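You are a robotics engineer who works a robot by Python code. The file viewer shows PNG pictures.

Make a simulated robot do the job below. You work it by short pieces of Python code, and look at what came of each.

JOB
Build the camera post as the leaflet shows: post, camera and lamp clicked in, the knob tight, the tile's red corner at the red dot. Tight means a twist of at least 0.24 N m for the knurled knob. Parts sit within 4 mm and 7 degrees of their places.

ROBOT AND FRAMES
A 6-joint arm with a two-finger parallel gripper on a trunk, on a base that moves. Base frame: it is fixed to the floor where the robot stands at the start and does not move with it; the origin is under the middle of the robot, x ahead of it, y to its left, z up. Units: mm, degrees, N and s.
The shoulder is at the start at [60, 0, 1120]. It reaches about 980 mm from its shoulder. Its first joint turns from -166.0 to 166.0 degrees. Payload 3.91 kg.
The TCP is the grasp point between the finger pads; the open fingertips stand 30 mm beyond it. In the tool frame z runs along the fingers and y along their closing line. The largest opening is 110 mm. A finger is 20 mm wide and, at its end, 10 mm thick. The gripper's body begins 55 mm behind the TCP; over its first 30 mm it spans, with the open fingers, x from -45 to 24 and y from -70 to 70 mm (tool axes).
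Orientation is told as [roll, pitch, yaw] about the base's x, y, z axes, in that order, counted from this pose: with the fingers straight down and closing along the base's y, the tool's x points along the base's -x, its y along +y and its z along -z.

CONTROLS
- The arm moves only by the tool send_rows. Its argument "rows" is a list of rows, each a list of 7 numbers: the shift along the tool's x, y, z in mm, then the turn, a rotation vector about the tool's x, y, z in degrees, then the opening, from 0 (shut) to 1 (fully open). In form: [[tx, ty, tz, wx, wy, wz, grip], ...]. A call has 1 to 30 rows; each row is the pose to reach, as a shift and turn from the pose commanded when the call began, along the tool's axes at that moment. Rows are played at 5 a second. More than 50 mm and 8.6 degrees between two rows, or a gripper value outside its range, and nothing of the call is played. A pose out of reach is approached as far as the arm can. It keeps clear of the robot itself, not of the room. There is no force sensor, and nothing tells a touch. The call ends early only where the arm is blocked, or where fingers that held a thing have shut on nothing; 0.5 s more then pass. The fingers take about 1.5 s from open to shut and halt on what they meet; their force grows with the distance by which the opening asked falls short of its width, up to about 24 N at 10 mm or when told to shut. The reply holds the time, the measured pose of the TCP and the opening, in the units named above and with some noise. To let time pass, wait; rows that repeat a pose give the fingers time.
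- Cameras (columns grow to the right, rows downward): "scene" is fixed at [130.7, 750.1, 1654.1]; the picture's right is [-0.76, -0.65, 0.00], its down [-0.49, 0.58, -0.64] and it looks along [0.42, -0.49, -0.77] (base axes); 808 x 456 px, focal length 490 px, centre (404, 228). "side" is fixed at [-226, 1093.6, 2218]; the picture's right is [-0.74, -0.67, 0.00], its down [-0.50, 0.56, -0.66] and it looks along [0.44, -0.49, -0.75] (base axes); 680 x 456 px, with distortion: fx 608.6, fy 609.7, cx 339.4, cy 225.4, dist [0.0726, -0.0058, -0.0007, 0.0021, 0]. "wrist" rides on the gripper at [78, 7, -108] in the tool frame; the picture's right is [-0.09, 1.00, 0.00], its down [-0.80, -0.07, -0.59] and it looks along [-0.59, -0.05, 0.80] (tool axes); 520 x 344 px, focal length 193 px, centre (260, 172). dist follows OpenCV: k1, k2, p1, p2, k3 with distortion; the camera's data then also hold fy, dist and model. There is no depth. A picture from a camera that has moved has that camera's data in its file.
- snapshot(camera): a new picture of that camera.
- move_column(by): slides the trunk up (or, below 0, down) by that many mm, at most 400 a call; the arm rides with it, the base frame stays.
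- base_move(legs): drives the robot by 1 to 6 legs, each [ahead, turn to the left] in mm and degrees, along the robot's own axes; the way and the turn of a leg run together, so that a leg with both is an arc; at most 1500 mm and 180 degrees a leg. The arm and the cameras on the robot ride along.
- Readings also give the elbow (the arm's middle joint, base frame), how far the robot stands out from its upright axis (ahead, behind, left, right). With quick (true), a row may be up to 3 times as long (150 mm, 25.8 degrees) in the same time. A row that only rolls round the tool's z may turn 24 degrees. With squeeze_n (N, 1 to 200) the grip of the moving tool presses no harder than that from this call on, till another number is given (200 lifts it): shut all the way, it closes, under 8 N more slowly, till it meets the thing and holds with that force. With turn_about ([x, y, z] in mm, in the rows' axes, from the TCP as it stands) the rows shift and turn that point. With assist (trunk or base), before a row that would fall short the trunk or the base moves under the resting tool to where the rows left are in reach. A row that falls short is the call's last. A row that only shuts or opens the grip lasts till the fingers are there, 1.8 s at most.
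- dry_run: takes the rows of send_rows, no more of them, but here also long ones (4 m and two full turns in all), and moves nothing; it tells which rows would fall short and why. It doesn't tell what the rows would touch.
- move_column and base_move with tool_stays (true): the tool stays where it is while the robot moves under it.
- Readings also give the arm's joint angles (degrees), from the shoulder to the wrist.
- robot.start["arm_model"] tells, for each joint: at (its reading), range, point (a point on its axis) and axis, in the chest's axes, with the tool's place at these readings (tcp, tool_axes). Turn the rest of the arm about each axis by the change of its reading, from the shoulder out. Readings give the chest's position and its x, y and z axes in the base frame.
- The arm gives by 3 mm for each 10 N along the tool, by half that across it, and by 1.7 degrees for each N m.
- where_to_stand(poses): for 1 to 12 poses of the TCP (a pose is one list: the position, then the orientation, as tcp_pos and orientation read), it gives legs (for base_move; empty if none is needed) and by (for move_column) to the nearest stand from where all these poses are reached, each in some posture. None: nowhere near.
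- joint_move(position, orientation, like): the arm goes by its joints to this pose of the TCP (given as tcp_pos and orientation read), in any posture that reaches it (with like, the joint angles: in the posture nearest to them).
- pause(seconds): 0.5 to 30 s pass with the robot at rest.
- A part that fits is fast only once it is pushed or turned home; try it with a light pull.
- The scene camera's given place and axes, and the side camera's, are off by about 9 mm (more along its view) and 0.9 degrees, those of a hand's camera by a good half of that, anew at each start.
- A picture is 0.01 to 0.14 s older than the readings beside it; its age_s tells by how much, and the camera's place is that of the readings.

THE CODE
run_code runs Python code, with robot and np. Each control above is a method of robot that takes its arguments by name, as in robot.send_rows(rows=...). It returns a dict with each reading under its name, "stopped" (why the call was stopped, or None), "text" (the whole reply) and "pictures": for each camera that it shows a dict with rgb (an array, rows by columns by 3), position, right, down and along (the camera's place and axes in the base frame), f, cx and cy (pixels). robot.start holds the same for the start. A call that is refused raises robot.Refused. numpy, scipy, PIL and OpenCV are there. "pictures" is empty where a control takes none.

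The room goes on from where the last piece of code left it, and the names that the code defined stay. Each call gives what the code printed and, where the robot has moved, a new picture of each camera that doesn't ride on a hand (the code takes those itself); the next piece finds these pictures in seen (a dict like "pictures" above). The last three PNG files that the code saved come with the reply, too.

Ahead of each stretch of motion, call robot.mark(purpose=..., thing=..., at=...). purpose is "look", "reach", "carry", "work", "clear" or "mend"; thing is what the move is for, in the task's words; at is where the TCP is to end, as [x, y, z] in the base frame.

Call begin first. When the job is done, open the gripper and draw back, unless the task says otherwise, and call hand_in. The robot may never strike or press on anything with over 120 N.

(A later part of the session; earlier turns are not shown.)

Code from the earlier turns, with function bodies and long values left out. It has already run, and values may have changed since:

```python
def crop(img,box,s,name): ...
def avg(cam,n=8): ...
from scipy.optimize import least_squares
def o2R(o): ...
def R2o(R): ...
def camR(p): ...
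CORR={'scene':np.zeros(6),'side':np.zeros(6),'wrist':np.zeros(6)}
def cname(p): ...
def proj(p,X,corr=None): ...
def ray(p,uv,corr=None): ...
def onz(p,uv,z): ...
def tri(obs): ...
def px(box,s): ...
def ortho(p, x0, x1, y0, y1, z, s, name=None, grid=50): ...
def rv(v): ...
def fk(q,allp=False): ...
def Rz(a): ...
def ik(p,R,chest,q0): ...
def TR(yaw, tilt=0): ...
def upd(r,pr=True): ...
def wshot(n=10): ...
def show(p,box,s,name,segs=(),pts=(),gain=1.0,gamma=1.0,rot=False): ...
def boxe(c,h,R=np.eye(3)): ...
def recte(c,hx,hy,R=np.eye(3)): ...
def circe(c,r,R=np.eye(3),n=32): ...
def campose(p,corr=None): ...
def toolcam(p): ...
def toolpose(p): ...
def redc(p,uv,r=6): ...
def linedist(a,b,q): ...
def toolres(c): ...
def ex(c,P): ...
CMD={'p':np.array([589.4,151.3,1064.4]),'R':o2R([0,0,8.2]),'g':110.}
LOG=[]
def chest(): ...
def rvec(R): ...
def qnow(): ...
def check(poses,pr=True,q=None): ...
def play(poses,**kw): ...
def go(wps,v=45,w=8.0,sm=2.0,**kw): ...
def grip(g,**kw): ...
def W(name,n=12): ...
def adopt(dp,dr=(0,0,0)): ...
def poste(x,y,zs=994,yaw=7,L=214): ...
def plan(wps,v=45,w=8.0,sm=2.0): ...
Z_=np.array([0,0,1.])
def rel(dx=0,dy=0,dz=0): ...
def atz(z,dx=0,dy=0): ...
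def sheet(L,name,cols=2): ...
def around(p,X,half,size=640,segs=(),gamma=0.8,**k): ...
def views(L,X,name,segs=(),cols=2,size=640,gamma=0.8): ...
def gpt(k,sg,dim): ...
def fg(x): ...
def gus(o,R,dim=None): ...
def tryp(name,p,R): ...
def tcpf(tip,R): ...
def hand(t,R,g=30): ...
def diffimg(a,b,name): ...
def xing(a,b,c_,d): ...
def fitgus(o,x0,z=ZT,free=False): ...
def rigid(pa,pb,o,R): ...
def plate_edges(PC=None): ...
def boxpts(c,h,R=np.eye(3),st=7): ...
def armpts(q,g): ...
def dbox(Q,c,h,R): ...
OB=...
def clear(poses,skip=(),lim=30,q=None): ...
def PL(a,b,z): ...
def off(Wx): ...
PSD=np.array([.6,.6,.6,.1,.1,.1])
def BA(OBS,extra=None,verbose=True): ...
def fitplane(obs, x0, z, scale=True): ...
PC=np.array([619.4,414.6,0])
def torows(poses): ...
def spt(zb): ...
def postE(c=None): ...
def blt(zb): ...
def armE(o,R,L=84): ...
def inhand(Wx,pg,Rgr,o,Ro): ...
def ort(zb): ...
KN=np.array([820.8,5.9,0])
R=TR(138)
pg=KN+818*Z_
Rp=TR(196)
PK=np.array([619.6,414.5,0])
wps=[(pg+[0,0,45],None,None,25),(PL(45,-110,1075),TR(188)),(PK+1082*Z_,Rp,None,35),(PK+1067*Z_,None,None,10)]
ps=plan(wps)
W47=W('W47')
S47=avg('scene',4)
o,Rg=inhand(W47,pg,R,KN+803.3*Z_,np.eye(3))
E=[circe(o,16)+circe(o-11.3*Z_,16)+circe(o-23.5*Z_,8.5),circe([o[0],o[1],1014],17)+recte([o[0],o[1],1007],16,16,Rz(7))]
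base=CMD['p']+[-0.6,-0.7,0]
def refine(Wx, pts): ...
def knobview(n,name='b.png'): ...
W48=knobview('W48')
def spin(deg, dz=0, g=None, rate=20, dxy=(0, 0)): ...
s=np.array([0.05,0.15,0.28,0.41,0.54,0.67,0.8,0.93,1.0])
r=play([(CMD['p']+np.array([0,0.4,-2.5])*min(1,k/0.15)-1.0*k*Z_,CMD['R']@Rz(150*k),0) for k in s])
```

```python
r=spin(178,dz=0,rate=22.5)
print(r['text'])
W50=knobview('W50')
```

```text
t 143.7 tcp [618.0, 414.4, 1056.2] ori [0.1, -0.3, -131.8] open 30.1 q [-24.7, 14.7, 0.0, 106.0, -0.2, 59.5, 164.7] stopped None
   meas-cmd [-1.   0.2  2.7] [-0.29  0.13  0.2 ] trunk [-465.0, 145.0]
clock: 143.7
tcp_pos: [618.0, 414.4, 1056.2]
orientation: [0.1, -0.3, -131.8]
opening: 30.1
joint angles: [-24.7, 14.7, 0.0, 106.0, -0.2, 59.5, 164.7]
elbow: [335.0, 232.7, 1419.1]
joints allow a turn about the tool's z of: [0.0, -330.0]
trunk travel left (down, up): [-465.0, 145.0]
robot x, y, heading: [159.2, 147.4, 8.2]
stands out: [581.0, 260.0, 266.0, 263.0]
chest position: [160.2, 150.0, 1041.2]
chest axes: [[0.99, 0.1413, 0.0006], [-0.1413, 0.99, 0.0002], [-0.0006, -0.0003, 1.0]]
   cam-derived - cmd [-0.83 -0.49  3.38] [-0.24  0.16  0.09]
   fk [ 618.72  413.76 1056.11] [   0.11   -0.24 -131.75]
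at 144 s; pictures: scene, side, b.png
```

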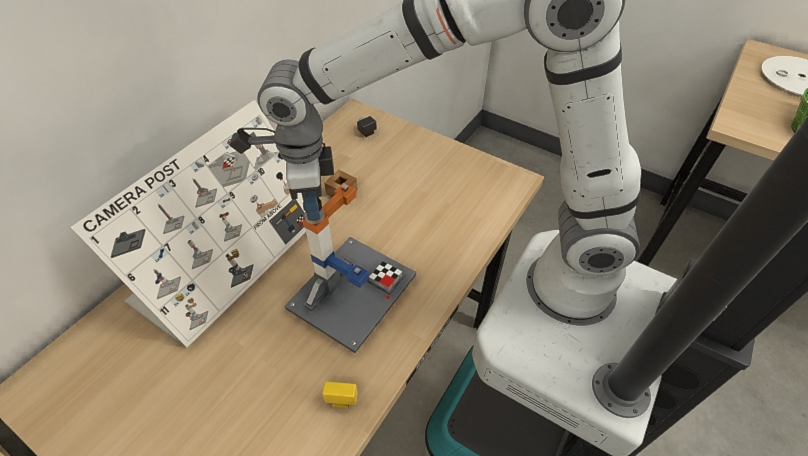

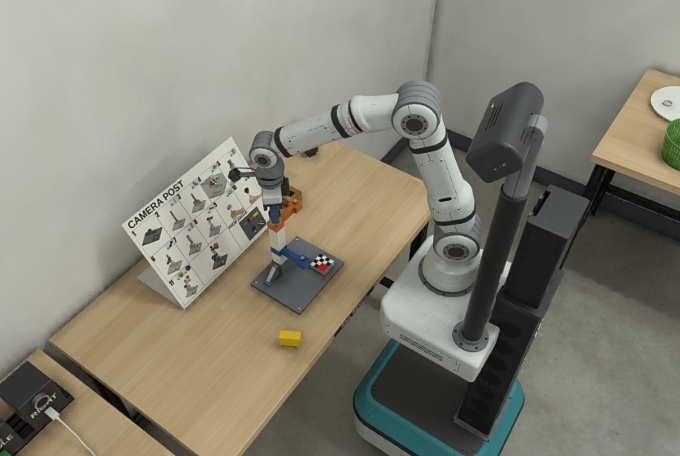

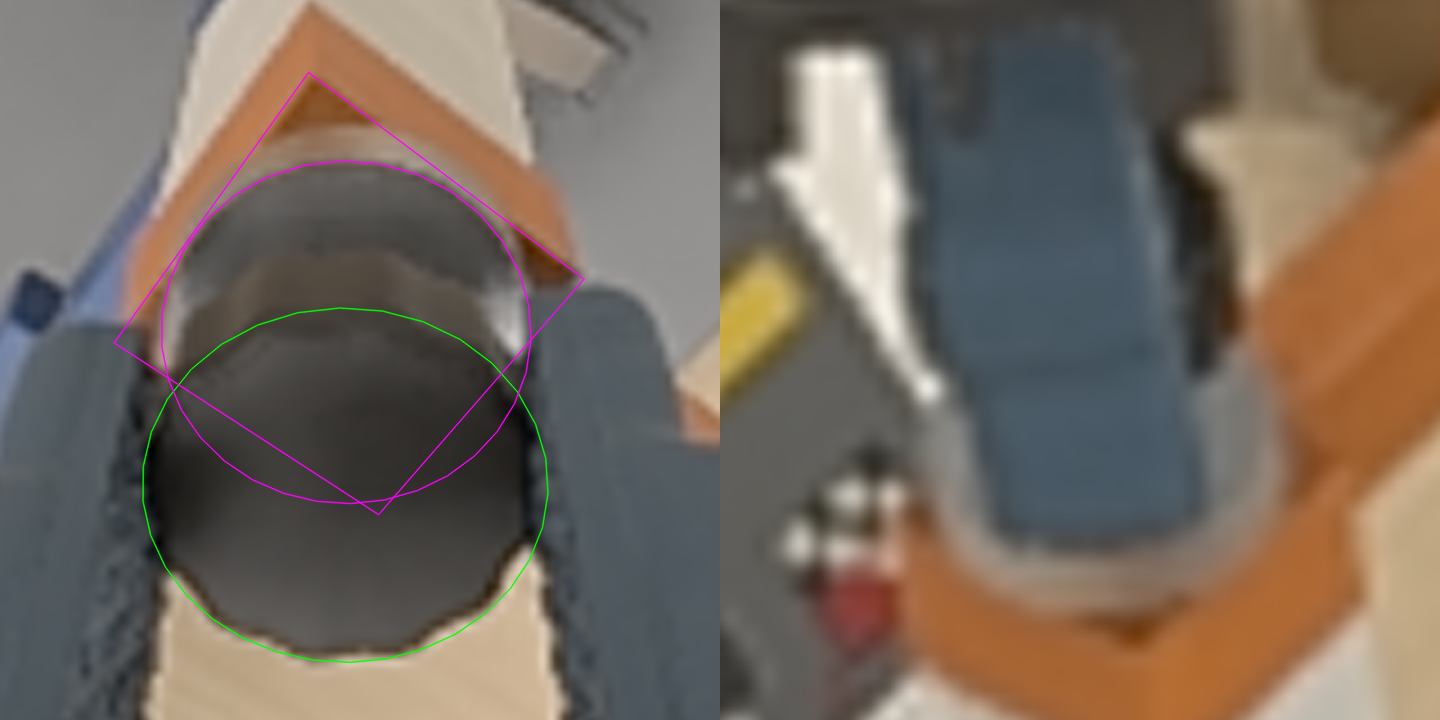

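```python
def slip(Wa,Wb):
    # compare the knob's far outline in two wrist pictures
    def prof(Wx):
        a=Wx['rgb'][150:174,243:275].mean(2); lo=np.median(a[:4]); hi=a[-3:].mean(0)
        return (1-((a-lo)/np.maximum(hi-lo,20)).clip(0,1)).sum(0)
    d=prof(Wa)-prof(Wb); return float(np.median(np.abs(d-np.median(d))))
play([(atz(1056),CMD['R'],42)])
spin(-330,rate=23.6)
W51=knobview('W51','a.png')
r=grip(0)
W52=W('W52',6)
r=spin(165,dz=-1.8,rate=21)
W53=knobview('W53'); print(slip(W52,W53),slip(W48,W50))
```

```text
t 144.5 tcp [618.5, 414.8, 1055.7] ori [0.1, -0.3, -131.9] open 42.2 q [-24.7, 14.7, 0.0, 106.1, -0.2, 59.5, 164.8] stopped None
   meas-cmd [-0.5  0.6 -0.3] [-0.29  0.13  0.1 ] trunk [-465.0, 145.0]
t 147.9 tcp [619.5, 415.0, 1053.8] ori [0.2, 0.2, -162.0] open 42.2 q [-24.7, 14.6, 0.0, 106.3, -0.3, 59.0, -165.0] stopped None
   meas-cmd [ 0.5  0.8 -2.2] [-0.13 -0.25 -0.  ] trunk [-465.0, 145.0]
   cam-derived - cmd [0.76 0.26 0.12] [-0.07 -0.15 -0.03]
   fk [ 618.77  413.43 1055.18] [   0.22    0.16 -162.  ]
t 149.1 tcp [619.0, 414.8, 1053.4] ori [0.3, 0.1, -161.9] open 30.1 q [-24.8, 14.6, 0.0, 106.4, -0.3, 59.0, -165.0] stopped None
   meas-cmd [-0.   0.6 -2.6] [-0.25 -0.19  0.1 ] trunk [-465.0, 145.0]
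   cam-derived - cmd [ 0.07  0.35 -1.5 ] [-0.28 -0.14  0.06]
t 151.4 tcp [619.2, 415.8, 1054.6] ori [0.2, 0.3, 32.8] open 30.1 q [-24.6, 14.8, 0.0, 106.2, 0.1, 59.2, -0.1] stopped None
   meas-cmd [0.2 1.6 0.4] [ 0.    0.36 -0.2 ] trunk [-465.0, 145.0]
   cam-derived - cmd [0.24 0.91 0.29] [-0.06  0.31 -0.24]
   fk [ 618.52  413.77 1054.11] [ 0.08  0.2  32.8 ]
1.2760427042178488 1.2061618999364825
at 151 s; pictures: scene, side, a.png, b.png
```

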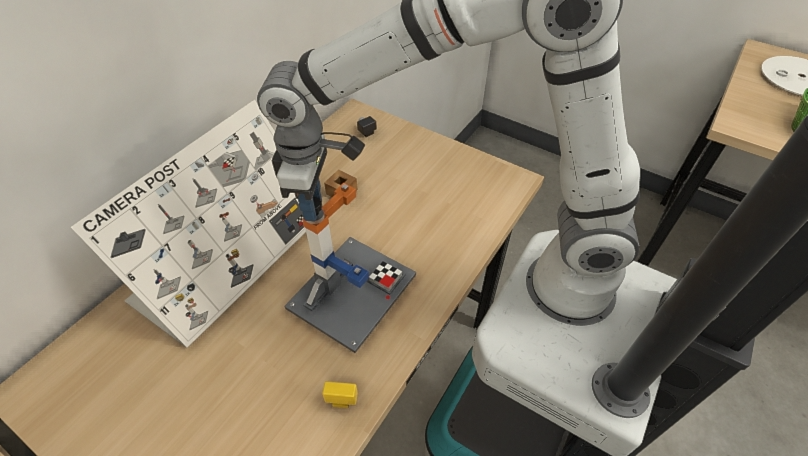

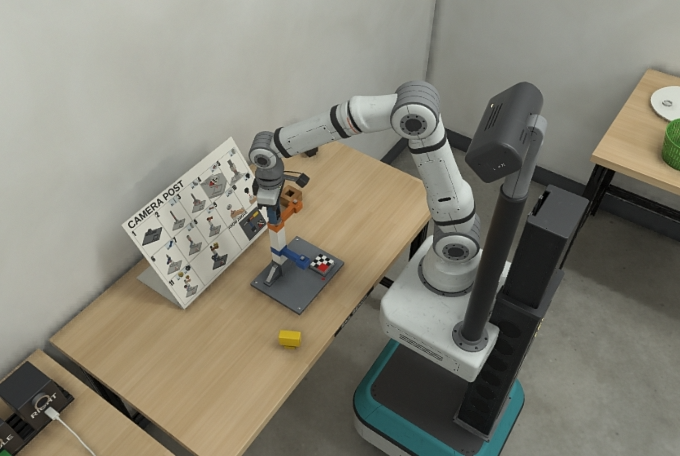

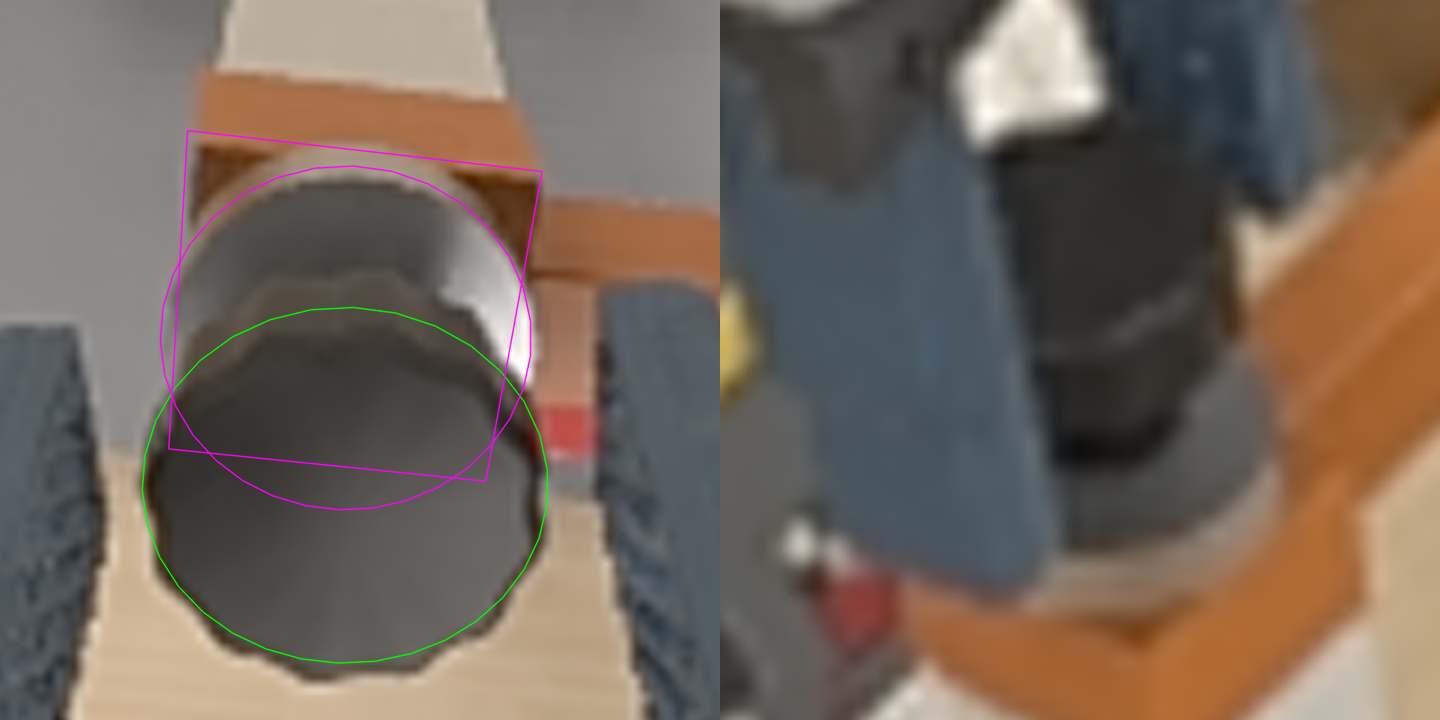

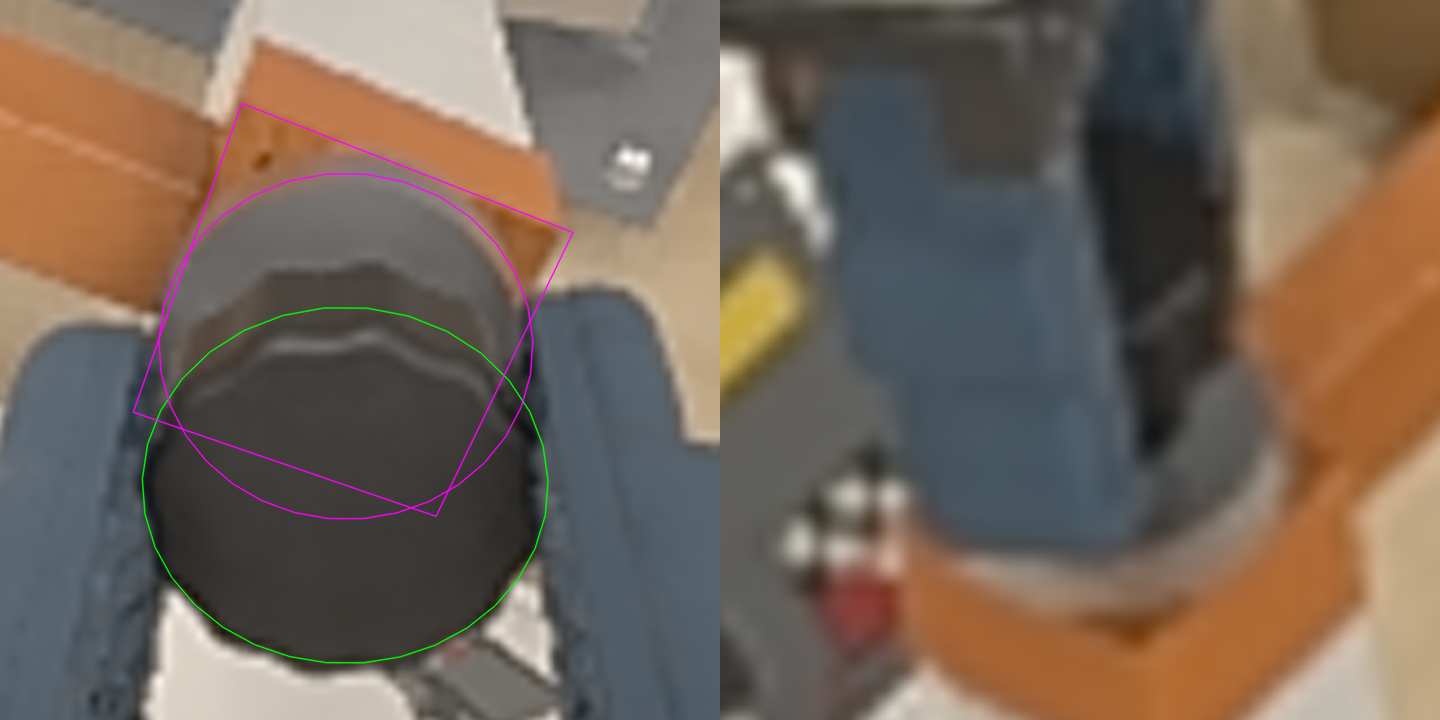

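```python
def lagz(Wx):
    t,R_=toolpose(Wx); return (np.degrees(rvec(R_@CMD['R'].T))[2]+LOG[-1][3][2])/2
for i in range(2):
    r=spin(82.5,dz=-0.5,rate=21)
    Wx=knobview('W54_%d'%i,'ab'[i]+'.png'); print('lag',lagz(Wx))
    if lagz(Wx)>0.42 or r['stopped']: break
```

```text
t 152.7 tcp [619.1, 414.2, 1054.1] ori [0.0, 0.0, -49.6] open 30.1 q [-24.6, 14.7, 0.0, 106.4, 0.0, 58.9, 82.2] stopped None
   meas-cmd [ 0.1 -0.   0.4] [ 0.   0.  -0.1] trunk [-465.0, 145.0]
   cam-derived - cmd [ 0.71  0.05 -0.05] [ 0.    0.06 -0.09]
   fk [ 618.52  413.4  1053.76] [  0.    -0.   -49.45]
lag -0.0926434728275936
t 154.1 tcp [618.6, 414.2, 1053.8] ori [0.1, -0.1, -132.2] open 30.1 q [-24.6, 14.7, 0.0, 106.5, -0.1, 58.9, 165.0] stopped None
   meas-cmd [-0.4 -0.   0.6] [-0.14 -0.01 -0.2 ] trunk [-465.0, 145.0]
   cam-derived - cmd [-0.1   0.23 -0.4 ] [-0.03 -0.03 -0.14]
   fk [ 618.15  412.78 1053.17] [   0.06   -0.12 -132.2 ]
lag -0.168102258180266
at 154 s; pictures: scene, side, a.png, b.png
```

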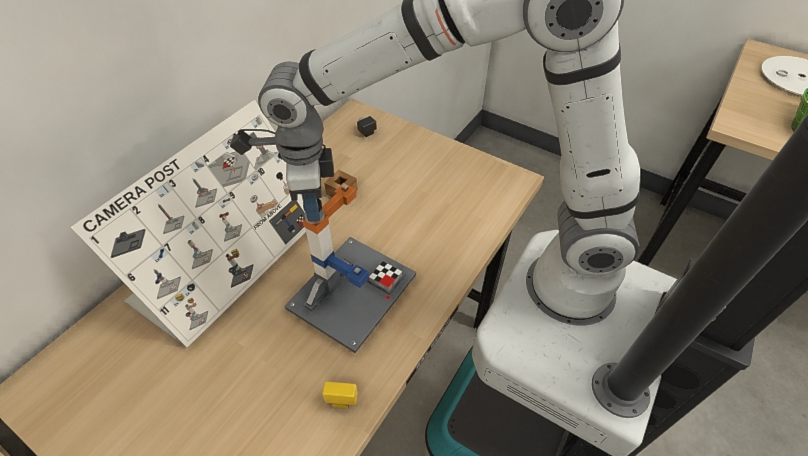

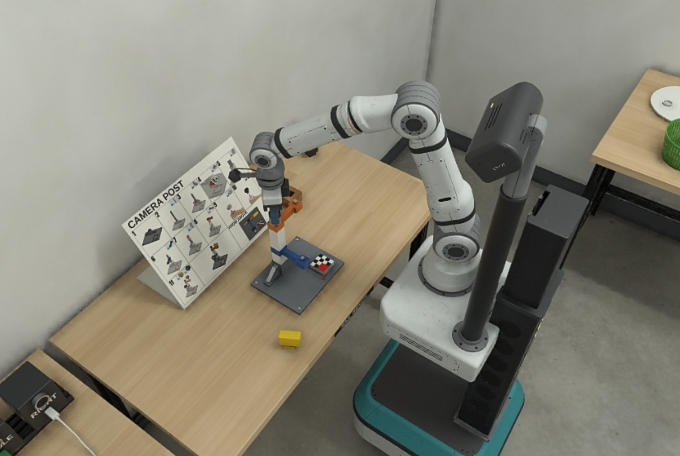

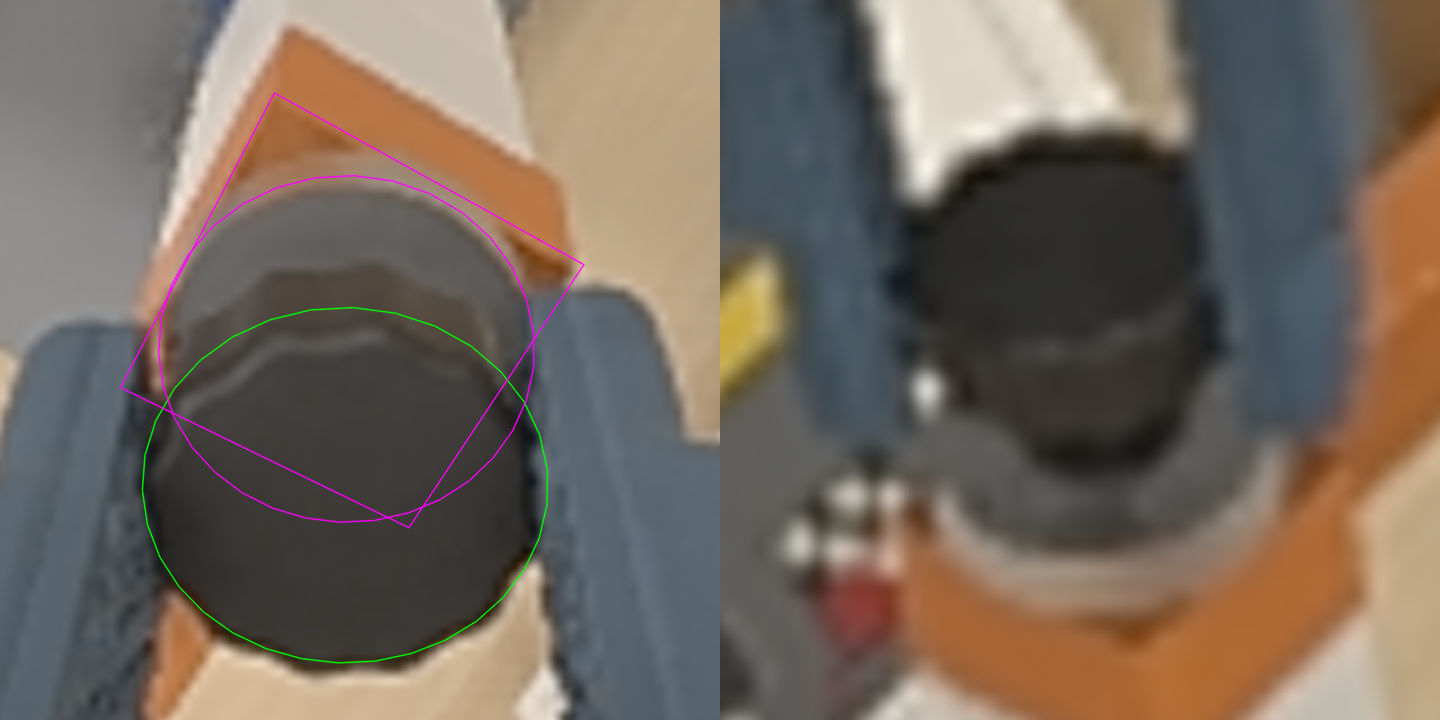

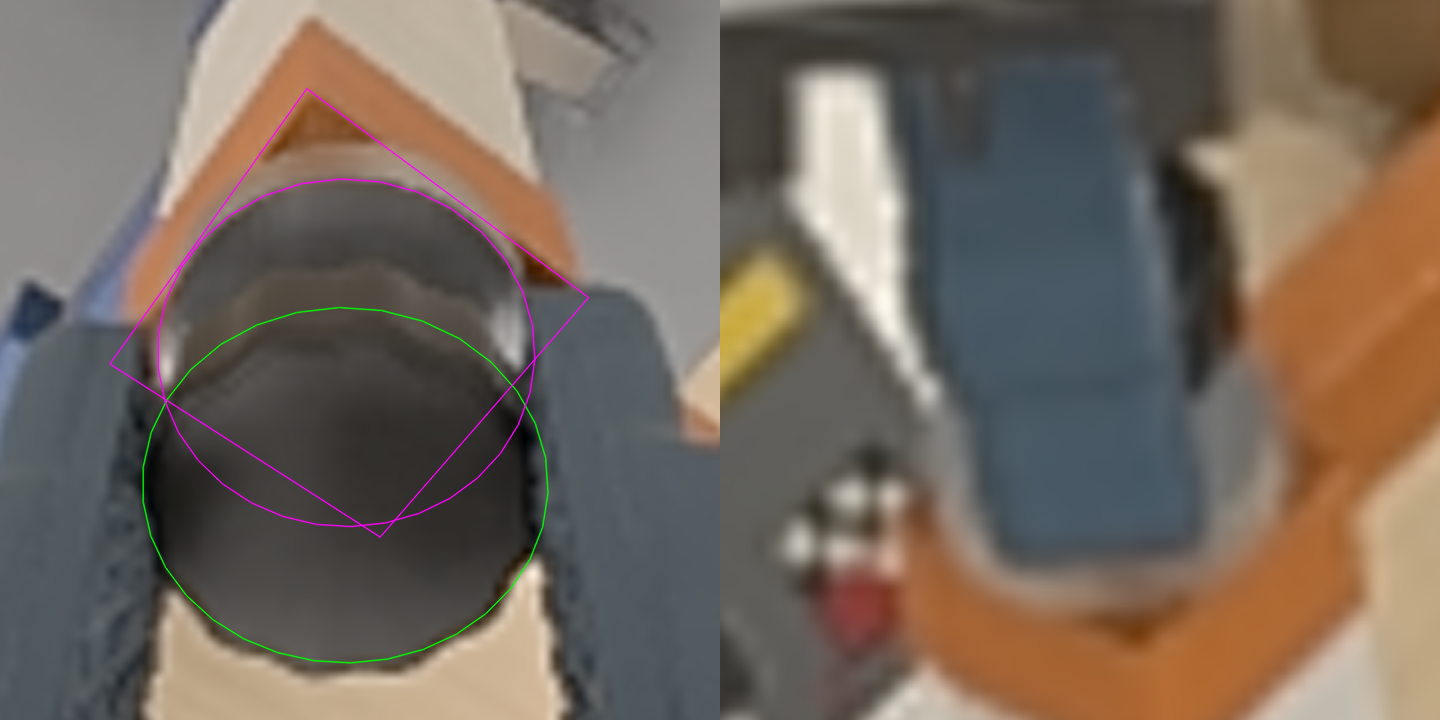

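```python
play([(atz(1054.5),CMD['R'],42)])
spin(-330,rate=23.6)
r=grip(0)
W55=knobview('W55','c.png'); print('lag',lagz(W55))
for i in range(5):
    r=spin(66,dz=-0.35,rate=22)
    Wx=knobview('W56_%d'%i,'b.png'); print('lag',lagz(Wx))
    if lagz(Wx)>0.42 or r['stopped'] or abs(r['opening']-30.3)>0.5: break
```

```text
t 155.1 tcp [618.5, 413.8, 1056.7] ori [0.1, -0.1, -132.1] open 42.4 q [-24.6, 14.6, 0.0, 106.2, -0.1, 59.2, 165.0] stopped None
   meas-cmd [-0.5 -0.4  2.2] [-0.14 -0.01 -0.1 ] trunk [-465.0, 145.0]
t 158.5 tcp [618.9, 413.0, 1055.9] ori [0.3, -0.2, -161.9] open 42.4 q [-24.7, 14.6, 0.0, 106.3, -0.2, 59.3, -165.2] stopped None
   meas-cmd [-0.1 -1.2  1.4] [-0.35  0.1   0.1 ] trunk [-465.0, 145.0]
t 159.5 tcp [618.9, 413.3, 1055.9] ori [0.1, 0.2, -162.0] open 30.3 q [-24.7, 14.5, 0.0, 106.5, -0.1, 58.9, -165.2] stopped None
   meas-cmd [-0.1 -0.9  1.4] [-0.03 -0.22 -0.  ] trunk [-465.0, 145.0]
   cam-derived - cmd [ 0.86 -0.35  0.94] [-0.01 -0.2  -0.01]
   fk [ 617.65  413.44 1054.83] [   0.06    0.12 -161.9 ]
lag -0.003759945671604236
t 160.7 tcp [618.6, 413.7, 1055.2] ori [0.2, 0.0, 131.7] open 30.3 q [-24.6, 14.7, 0.0, 106.3, -0.1, 59.2, -98.9] stopped None
   meas-cmd [-0.4  -0.5   1.05] [-0.13  0.15 -0.3 ] trunk [-465.0, 145.0]
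   cam-derived - cmd [ 0.14 -0.3   0.95] [-0.2   0.02 -0.23]
   fk [ 618.29  412.88 1054.35] [  0.21   0.06 131.7 ]
lag -0.26306151228870245
t 161.8 tcp [618.7, 413.9, 1055.0] ori [0.1, 0.1, 66.0] open 30.3 q [-24.6, 14.8, 0.0, 106.2, 0.1, 59.2, -33.3] stopped None
   meas-cmd [-0.3 -0.3  1.2] [-0.05  0.13 -0.  ] trunk [-465.0, 145.0]
   cam-derived - cmd [ 0.13 -0.31  0.19] [-0.1   0.14  0.03]
   fk [ 618.51  413.77 1054.11] [ 0.18  0.12 66.  ]
lag 0.01720632820135732
t 162.9 tcp [618.7, 413.7, 1054.7] ori [0.2, -0.1, -0.3] open 30.3 q [-24.6, 14.6, 0.0, 106.5, 0.0, 58.8, 33.0] stopped None
   meas-cmd [-0.3  -0.5   1.25] [ 0.2 -0.1 -0.3] trunk [-465.0, 145.0]
   cam-derived - cmd [-0.36  0.83  1.29] [ 0.1  -0.04 -0.2 ]
   fk [ 618.25  413.24 1054.  ] [ 0.05 -0.09 -0.25]
lag -0.24873116188847277
t 164.1 tcp [618.0, 415.1, 1054.1] ori [0.1, -0.1, -66.0] open 30.3 q [-24.6, 14.6, 0.0, 106.5, -0.1, 58.8, 98.8] stopped None
   meas-cmd [-1.   0.9  1. ] [-0.05 -0.13  0.  ] trunk [-465.0, 145.0]
   cam-derived - cmd [0.62 0.81 1.54] [ 0.03 -0.19  0.02]
   fk [ 618.43  412.97 1054.  ] [  0.11  -0.07 -66.  ]
lag 0.012355022642482711
t 165.2 tcp [617.9, 415.2, 1053.9] ori [0.0, 0.0, -132.1] open 30.3 q [-24.7, 14.7, 0.0, 106.4, -0.1, 58.9, 164.9] stopped None
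   meas-cmd [-1.1   1.    1.15] [ 0.   0.  -0.1] trunk [-465.0, 145.0]
   cam-derived - cmd [1.74 1.07 0.46] [-0.05 -0.04 -0.01]
   fk [ 618.23  413.82 1053.76] [   0.08   -0.02 -132.  ]
lag -0.05712716219959649
at 165 s; pictures: scene, side, c.png, b.png
```

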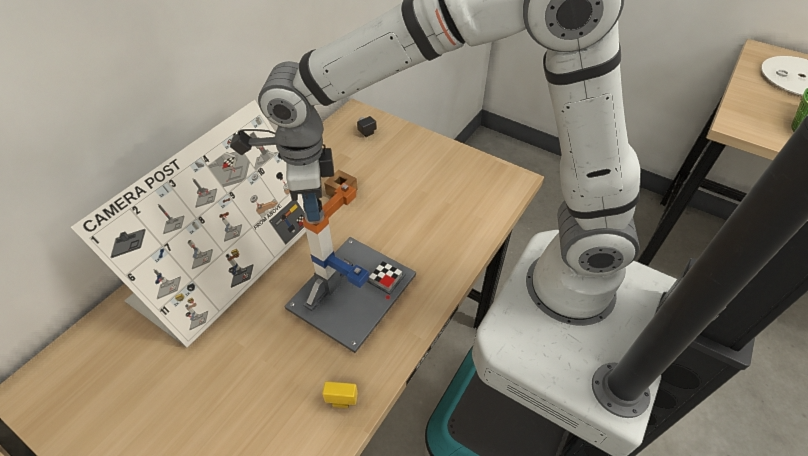

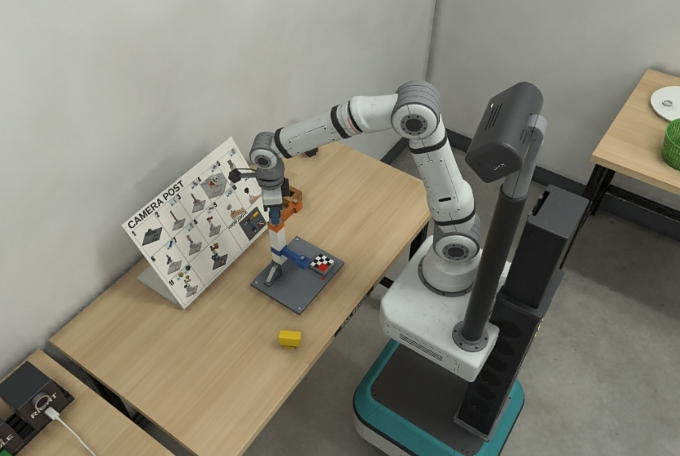

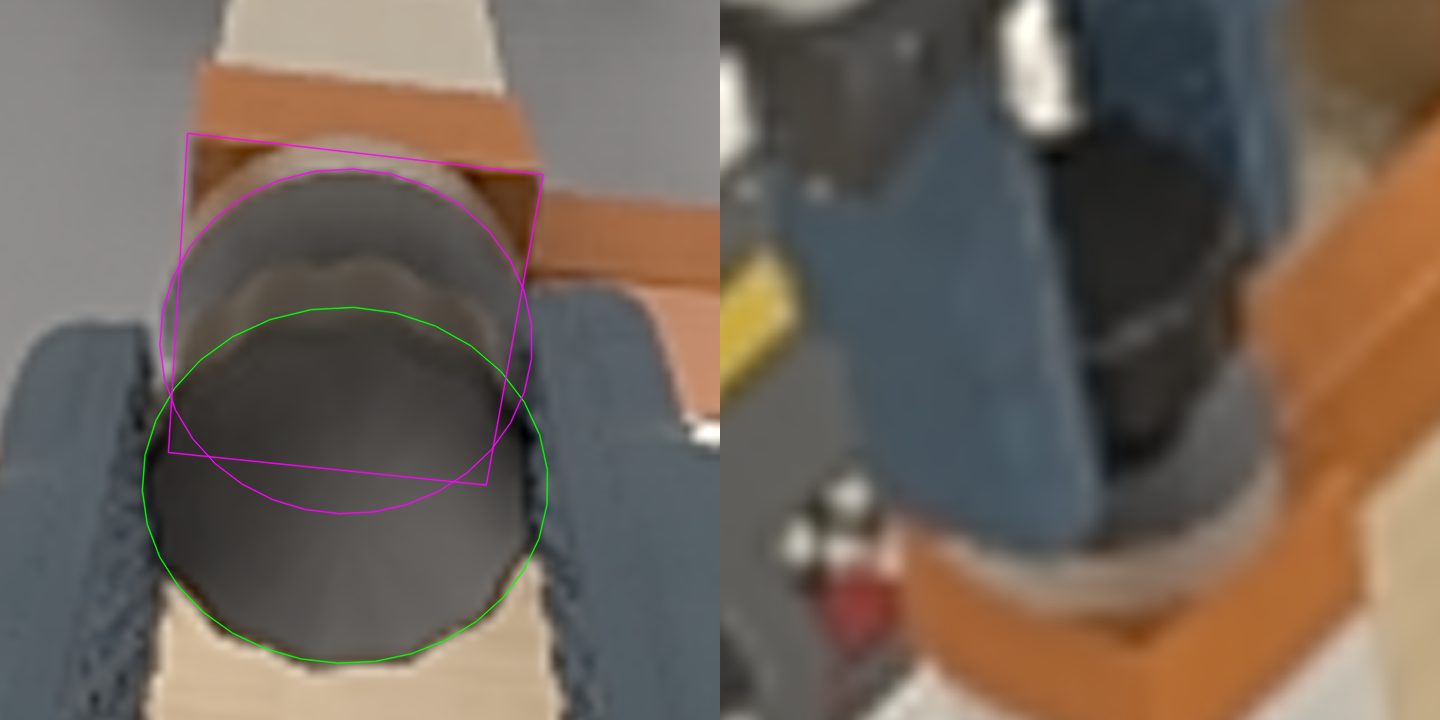

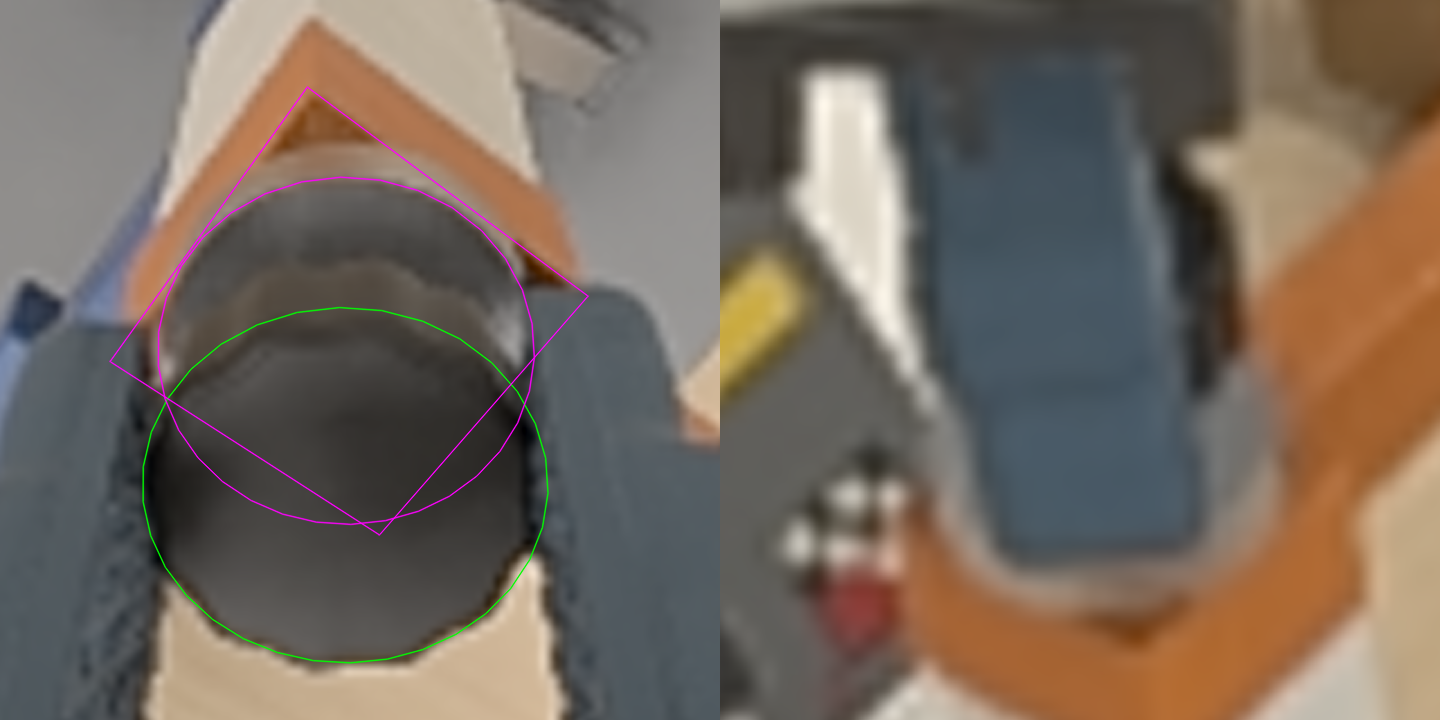

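```python
play([(atz(1053.3),CMD['R'],42)])
spin(-330,rate=23.6)
r=grip(0); op0=r['opening']
W57=knobview('W57','c.png'); print('lag',lagz(W57))
for i in range(5):
    r=spin(66,dz=-0.3,rate=22)
    Wx=knobview('W58_%d'%i,'b.png'); print('lag',lagz(Wx))
    if lagz(Wx)>0.3 or r['stopped'] or abs(r['opening']-op0)>0.4: break
```

```text
t 165.8 tcp [618.7, 414.7, 1052.2] ori [0.0, 0.0, -132.1] open 41.8 q [-24.7, 14.7, 0.0, 106.4, -0.1, 58.9, 164.9] stopped None
   meas-cmd [-0.3  0.5 -1.1] [ 0.   0.  -0.1] trunk [-465.0, 145.0]
t 169.3 tcp [619.2, 414.5, 1054.0] ori [0.2, -0.1, -161.9] open 41.8 q [-24.7, 14.7, 0.0, 106.4, -0.2, 59.0, -165.1] stopped None
   meas-cmd [0.2 0.3 0.7] [-0.22  0.03  0.1 ] trunk [-465.0, 145.0]
t 169.8 tcp [618.8, 414.3, 1053.7] ori [0.2, -0.1, -161.9] open 30.4 q [-24.7, 14.6, 0.0, 106.5, -0.2, 59.0, -165.2] stopped None
   meas-cmd [-0.2  0.1  0.4] [-0.22  0.03  0.1 ] trunk [-465.0, 145.0]
   cam-derived - cmd [0.48 1.1  0.89] [-0.25  0.01  0.06]
   fk [ 617.54  413.   1054.  ] [   0.19   -0.05 -161.85]
lag 0.08245406317117662
t 171.0 tcp [619.1, 414.7, 1053.5] ori [0.2, -0.1, 131.8] open 30.4 q [-24.6, 14.8, 0.0, 106.3, 0.1, 59.2, -99.2] stopped None
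   meas-cmd [0.1 0.5 0.5] [-0.06  0.22 -0.2 ] trunk [-465.0, 145.0]
   cam-derived - cmd [-0.92  0.95  0.49] [ 0.01  0.35 -0.19]
   fk [ 617.98  413.41 1053.52] [  0.28  -0.13 131.9 ]
lag -0.19267931334391747
t 172.1 tcp [619.5, 415.1, 1053.1] ori [0.2, 0.2, 66.0] open 30.4 q [-24.6, 14.8, 0.0, 106.3, 0.2, 59.1, -33.4] stopped None
   meas-cmd [0.5 0.9 0.4] [-0.1   0.26 -0.  ] trunk [-465.0, 145.0]
   cam-derived - cmd [-0.25  0.04  0.26] [-0.05  0.28 -0.04]
   fk [ 618.11  413.88 1053.52] [ 0.25  0.07 66.04]
lag -0.022517520840205228
t 173.4 tcp [619.6, 414.9, 1052.8] ori [0.1, -0.1, -0.1] open 30.4 q [-24.6, 14.8, 0.0, 106.4, 0.1, 58.8, 32.8] stopped None
   meas-cmd [0.6 0.7 0.4] [ 0.1 -0.1 -0.1] trunk [-465.0, 145.0]
   cam-derived - cmd [-0.54  0.42  1.97] [ 0.08  0.01 -0.1 ]
   fk [ 618.66  413.86 1052.93] [ 0.07  0.05 -0.1 ]
lag -0.09851603210867779
t 174.5 tcp [617.8, 413.7, 1053.3] ori [0.2, 0.0, -66.1] open 30.4 q [-24.6, 14.6, 0.0, 106.7, 0.0, 58.5, 98.8] stopped None
   meas-cmd [-1.2 -0.5  1.2] [ 0.08 -0.18 -0.1 ] trunk [-465.0, 145.0]
   cam-derived - cmd [-0.74  0.41  0.78] [ 0.   -0.18 -0.08]
   fk [ 618.1   413.12 1052.83] [  0.2    0.03 -66.05]
lag -0.0885722825614159
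t 175.6 tcp [617.7, 414.0, 1053.1] ori [0.1, -0.1, -132.2] open 30.4 q [-24.7, 14.8, 0.0, 106.5, -0.2, 58.8, 165.1] stopped None
   meas-cmd [-1.3 -0.2  1.3] [-0.14 -0.01 -0.2 ] trunk [-465.0, 145.0]
   cam-derived - cmd [0.18 1.03 0.17] [-0.15  0.03 -0.26]
   fk [ 618.18  413.42 1052.35] [   0.14   -0.14 -132.15]
lag -0.23082683798564224
at 176 s; pictures: scene, side, c.png, b.png
```

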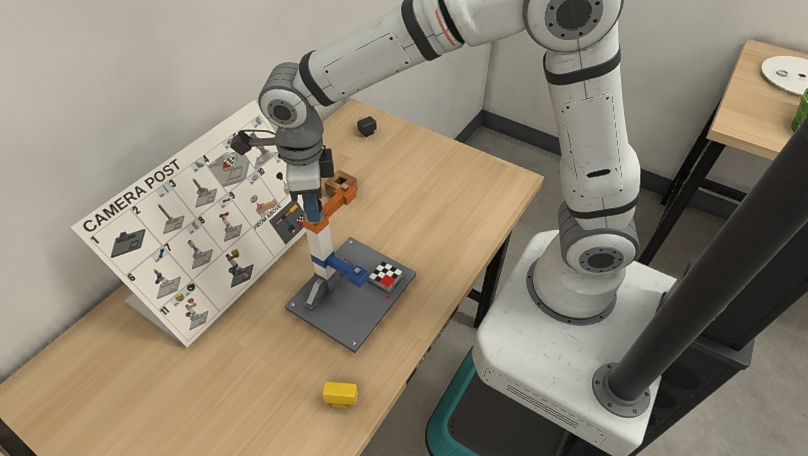

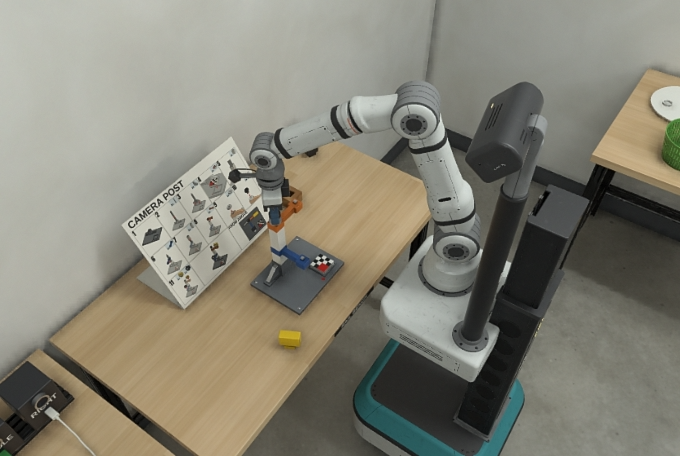

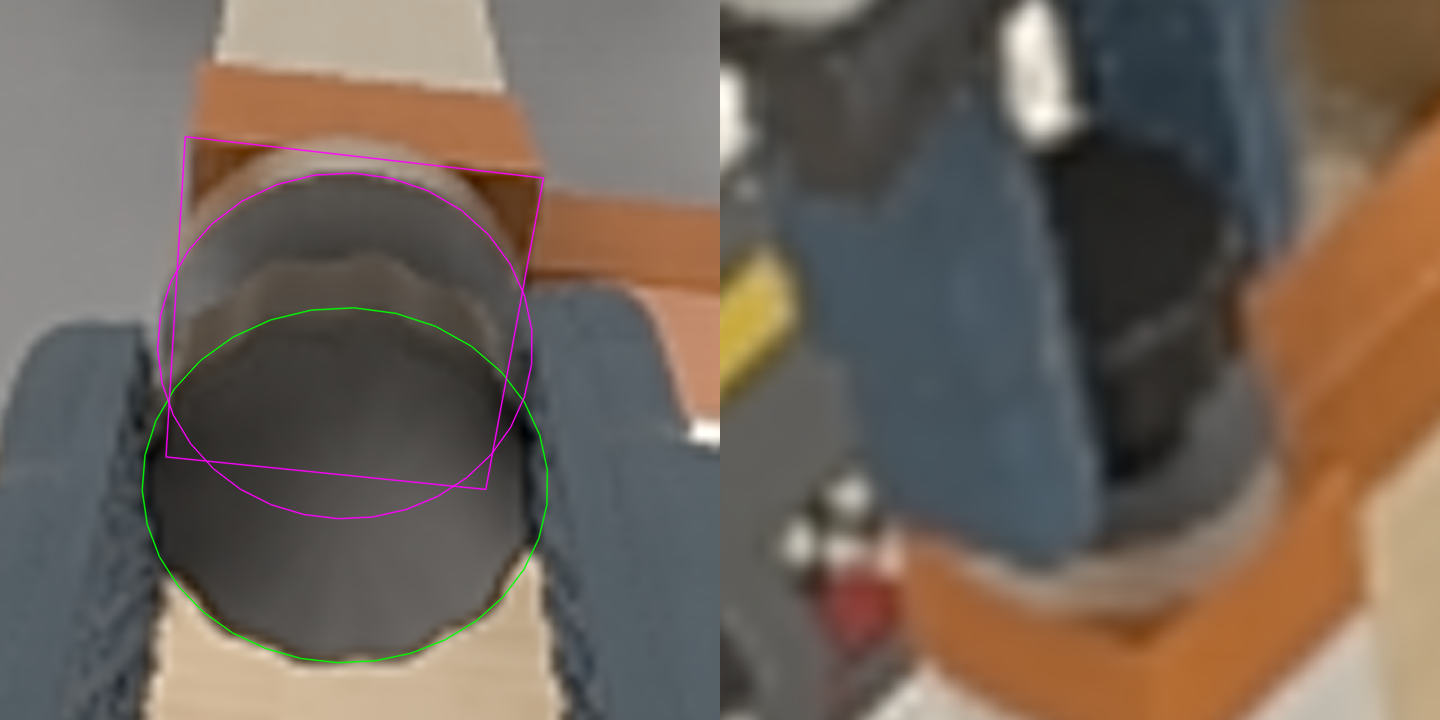

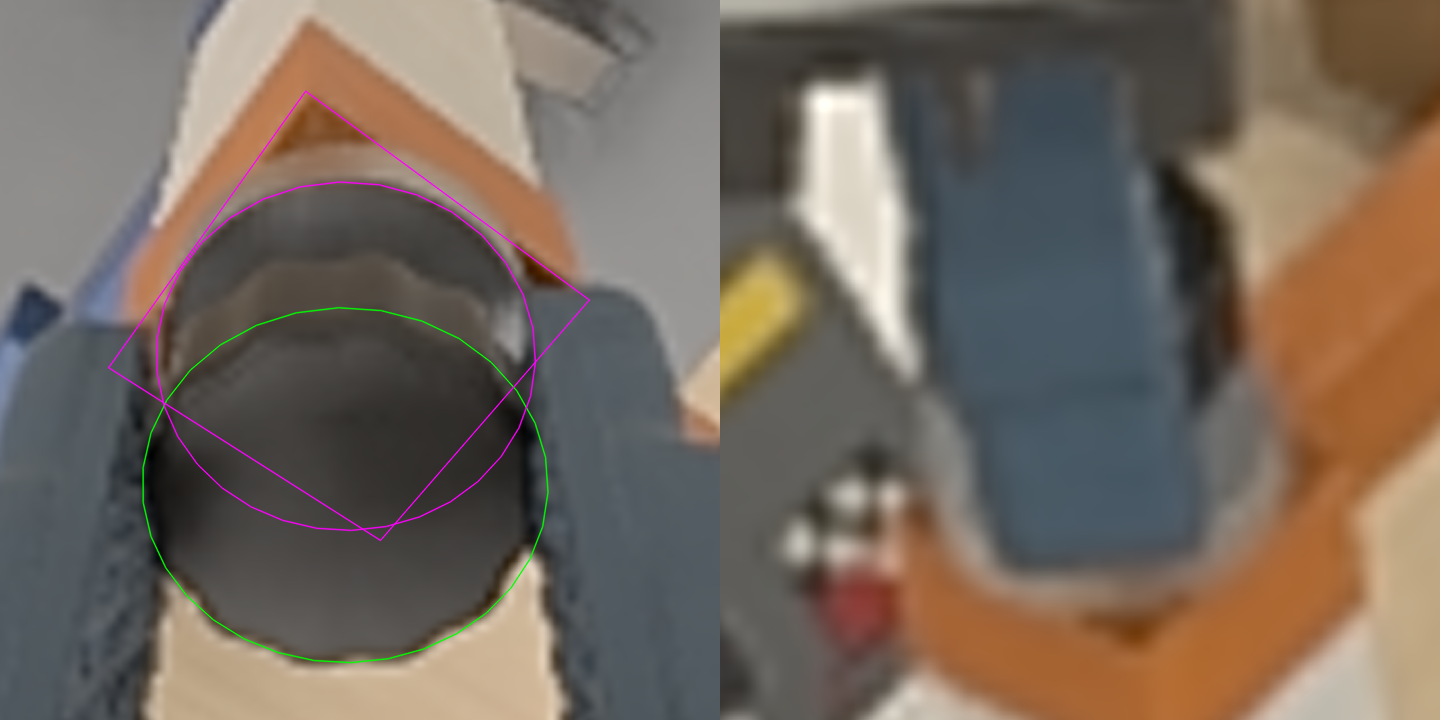

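```python
play([(atz(1052.3),CMD['R'],42)])
spin(-330,rate=23.6)
r=grip(0); op0=r['opening']
W59=knobview('W59','c.png'); print('lag',lagz(W59))
for i in range(6):
    r=spin(55,dz=-0.22,rate=20)
    Wx=knobview('W60_%d'%i,'b.png'); print('lag',lagz(Wx))
    if lagz(Wx)>0.25 or r['stopped'] or abs(r['opening']-op0)>0.4: break
```

```text
t 176.3 tcp [617.9, 414.2, 1052.8] ori [0.1, -0.1, -132.1] open 42.4 q [-24.7, 14.8, 0.0, 106.5, -0.2, 58.8, 165.0] stopped None
   meas-cmd [-1.1 -0.   0.5] [-0.14 -0.01 -0.1 ] trunk [-465.0, 145.0]
t 179.7 tcp [617.7, 413.1, 1052.4] ori [0.1, 0.1, -162.0] open 42.4 q [-24.6, 14.6, 0.0, 106.9, -0.2, 58.5, -165.3] stopped None
   meas-cmd [-1.3 -1.1  0.1] [-0.06 -0.13 -0.  ] trunk [-465.0, 145.0]
t 180.4 tcp [618.3, 414.4, 1053.2] ori [0.1, 0.1, -161.9] open 30.2 q [-24.7, 14.6, 0.0, 106.7, -0.1, 58.6, -165.4] stopped None
   meas-cmd [-0.7  0.2  0.9] [-0.06 -0.13  0.1 ] trunk [-465.0, 145.0]
   cam-derived - cmd [-1.33  0.83  0.7 ] [-0.04 -0.24  0.12]
   fk [ 617.51  413.35 1052.83] [   0.06    0.12 -161.7 ]
lag 0.10768970208109821
t 181.6 tcp [618.5, 415.4, 1052.7] ori [0.1, -0.1, 143.0] open 30.2 q [-24.7, 14.8, 0.0, 106.5, 0.0, 58.8, -110.2] stopped None
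   meas-cmd [-0.5   1.2   0.62] [-0.02  0.14  0.  ] trunk [-465.0, 145.0]
   cam-derived - cmd [-0.34  1.35 -0.38] [-0.08  0.08 -0.04]
   fk [ 617.83  413.93 1052.35] [  0.09  -0.03 143.05]
lag -0.02219179083996647
t 182.9 tcp [619.2, 415.9, 1052.6] ori [0.1, 0.1, 87.7] open 30.2 q [-24.6, 14.9, 0.0, 106.3, 0.1, 58.9, -55.0] stopped None
   meas-cmd [0.2  1.7  0.74] [-0.1  0.1 -0.3] trunk [-465.0, 145.0]
   cam-derived - cmd [ 2.15 -0.18  1.24] [-0.13  0.16 -0.31]
   fk [ 618.9   414.01 1052.69] [ 0.13 -0.01 87.7 ]
lag -0.307260831399346
t 184.0 tcp [618.0, 415.8, 1051.0] ori [-0.2, 0.0, 33.8] open 30.2 q [-24.7, 14.8, 0.0, 106.6, -0.2, 58.7, -0.9] stopped None
   meas-cmd [-1.    1.6  -0.64] [-0.17 -0.11  0.8 ] trunk [-465.0, 145.0]
   cam-derived - cmd [-0.63 -0.72  1.87] [-0.12 -0.08  0.85]
   fk [ 617.93  413.29 1051.76] [-0.17  0.1  33.85]
lag 0.8225069395300123
at 184 s; pictures: scene, side, c.png, b.png
```

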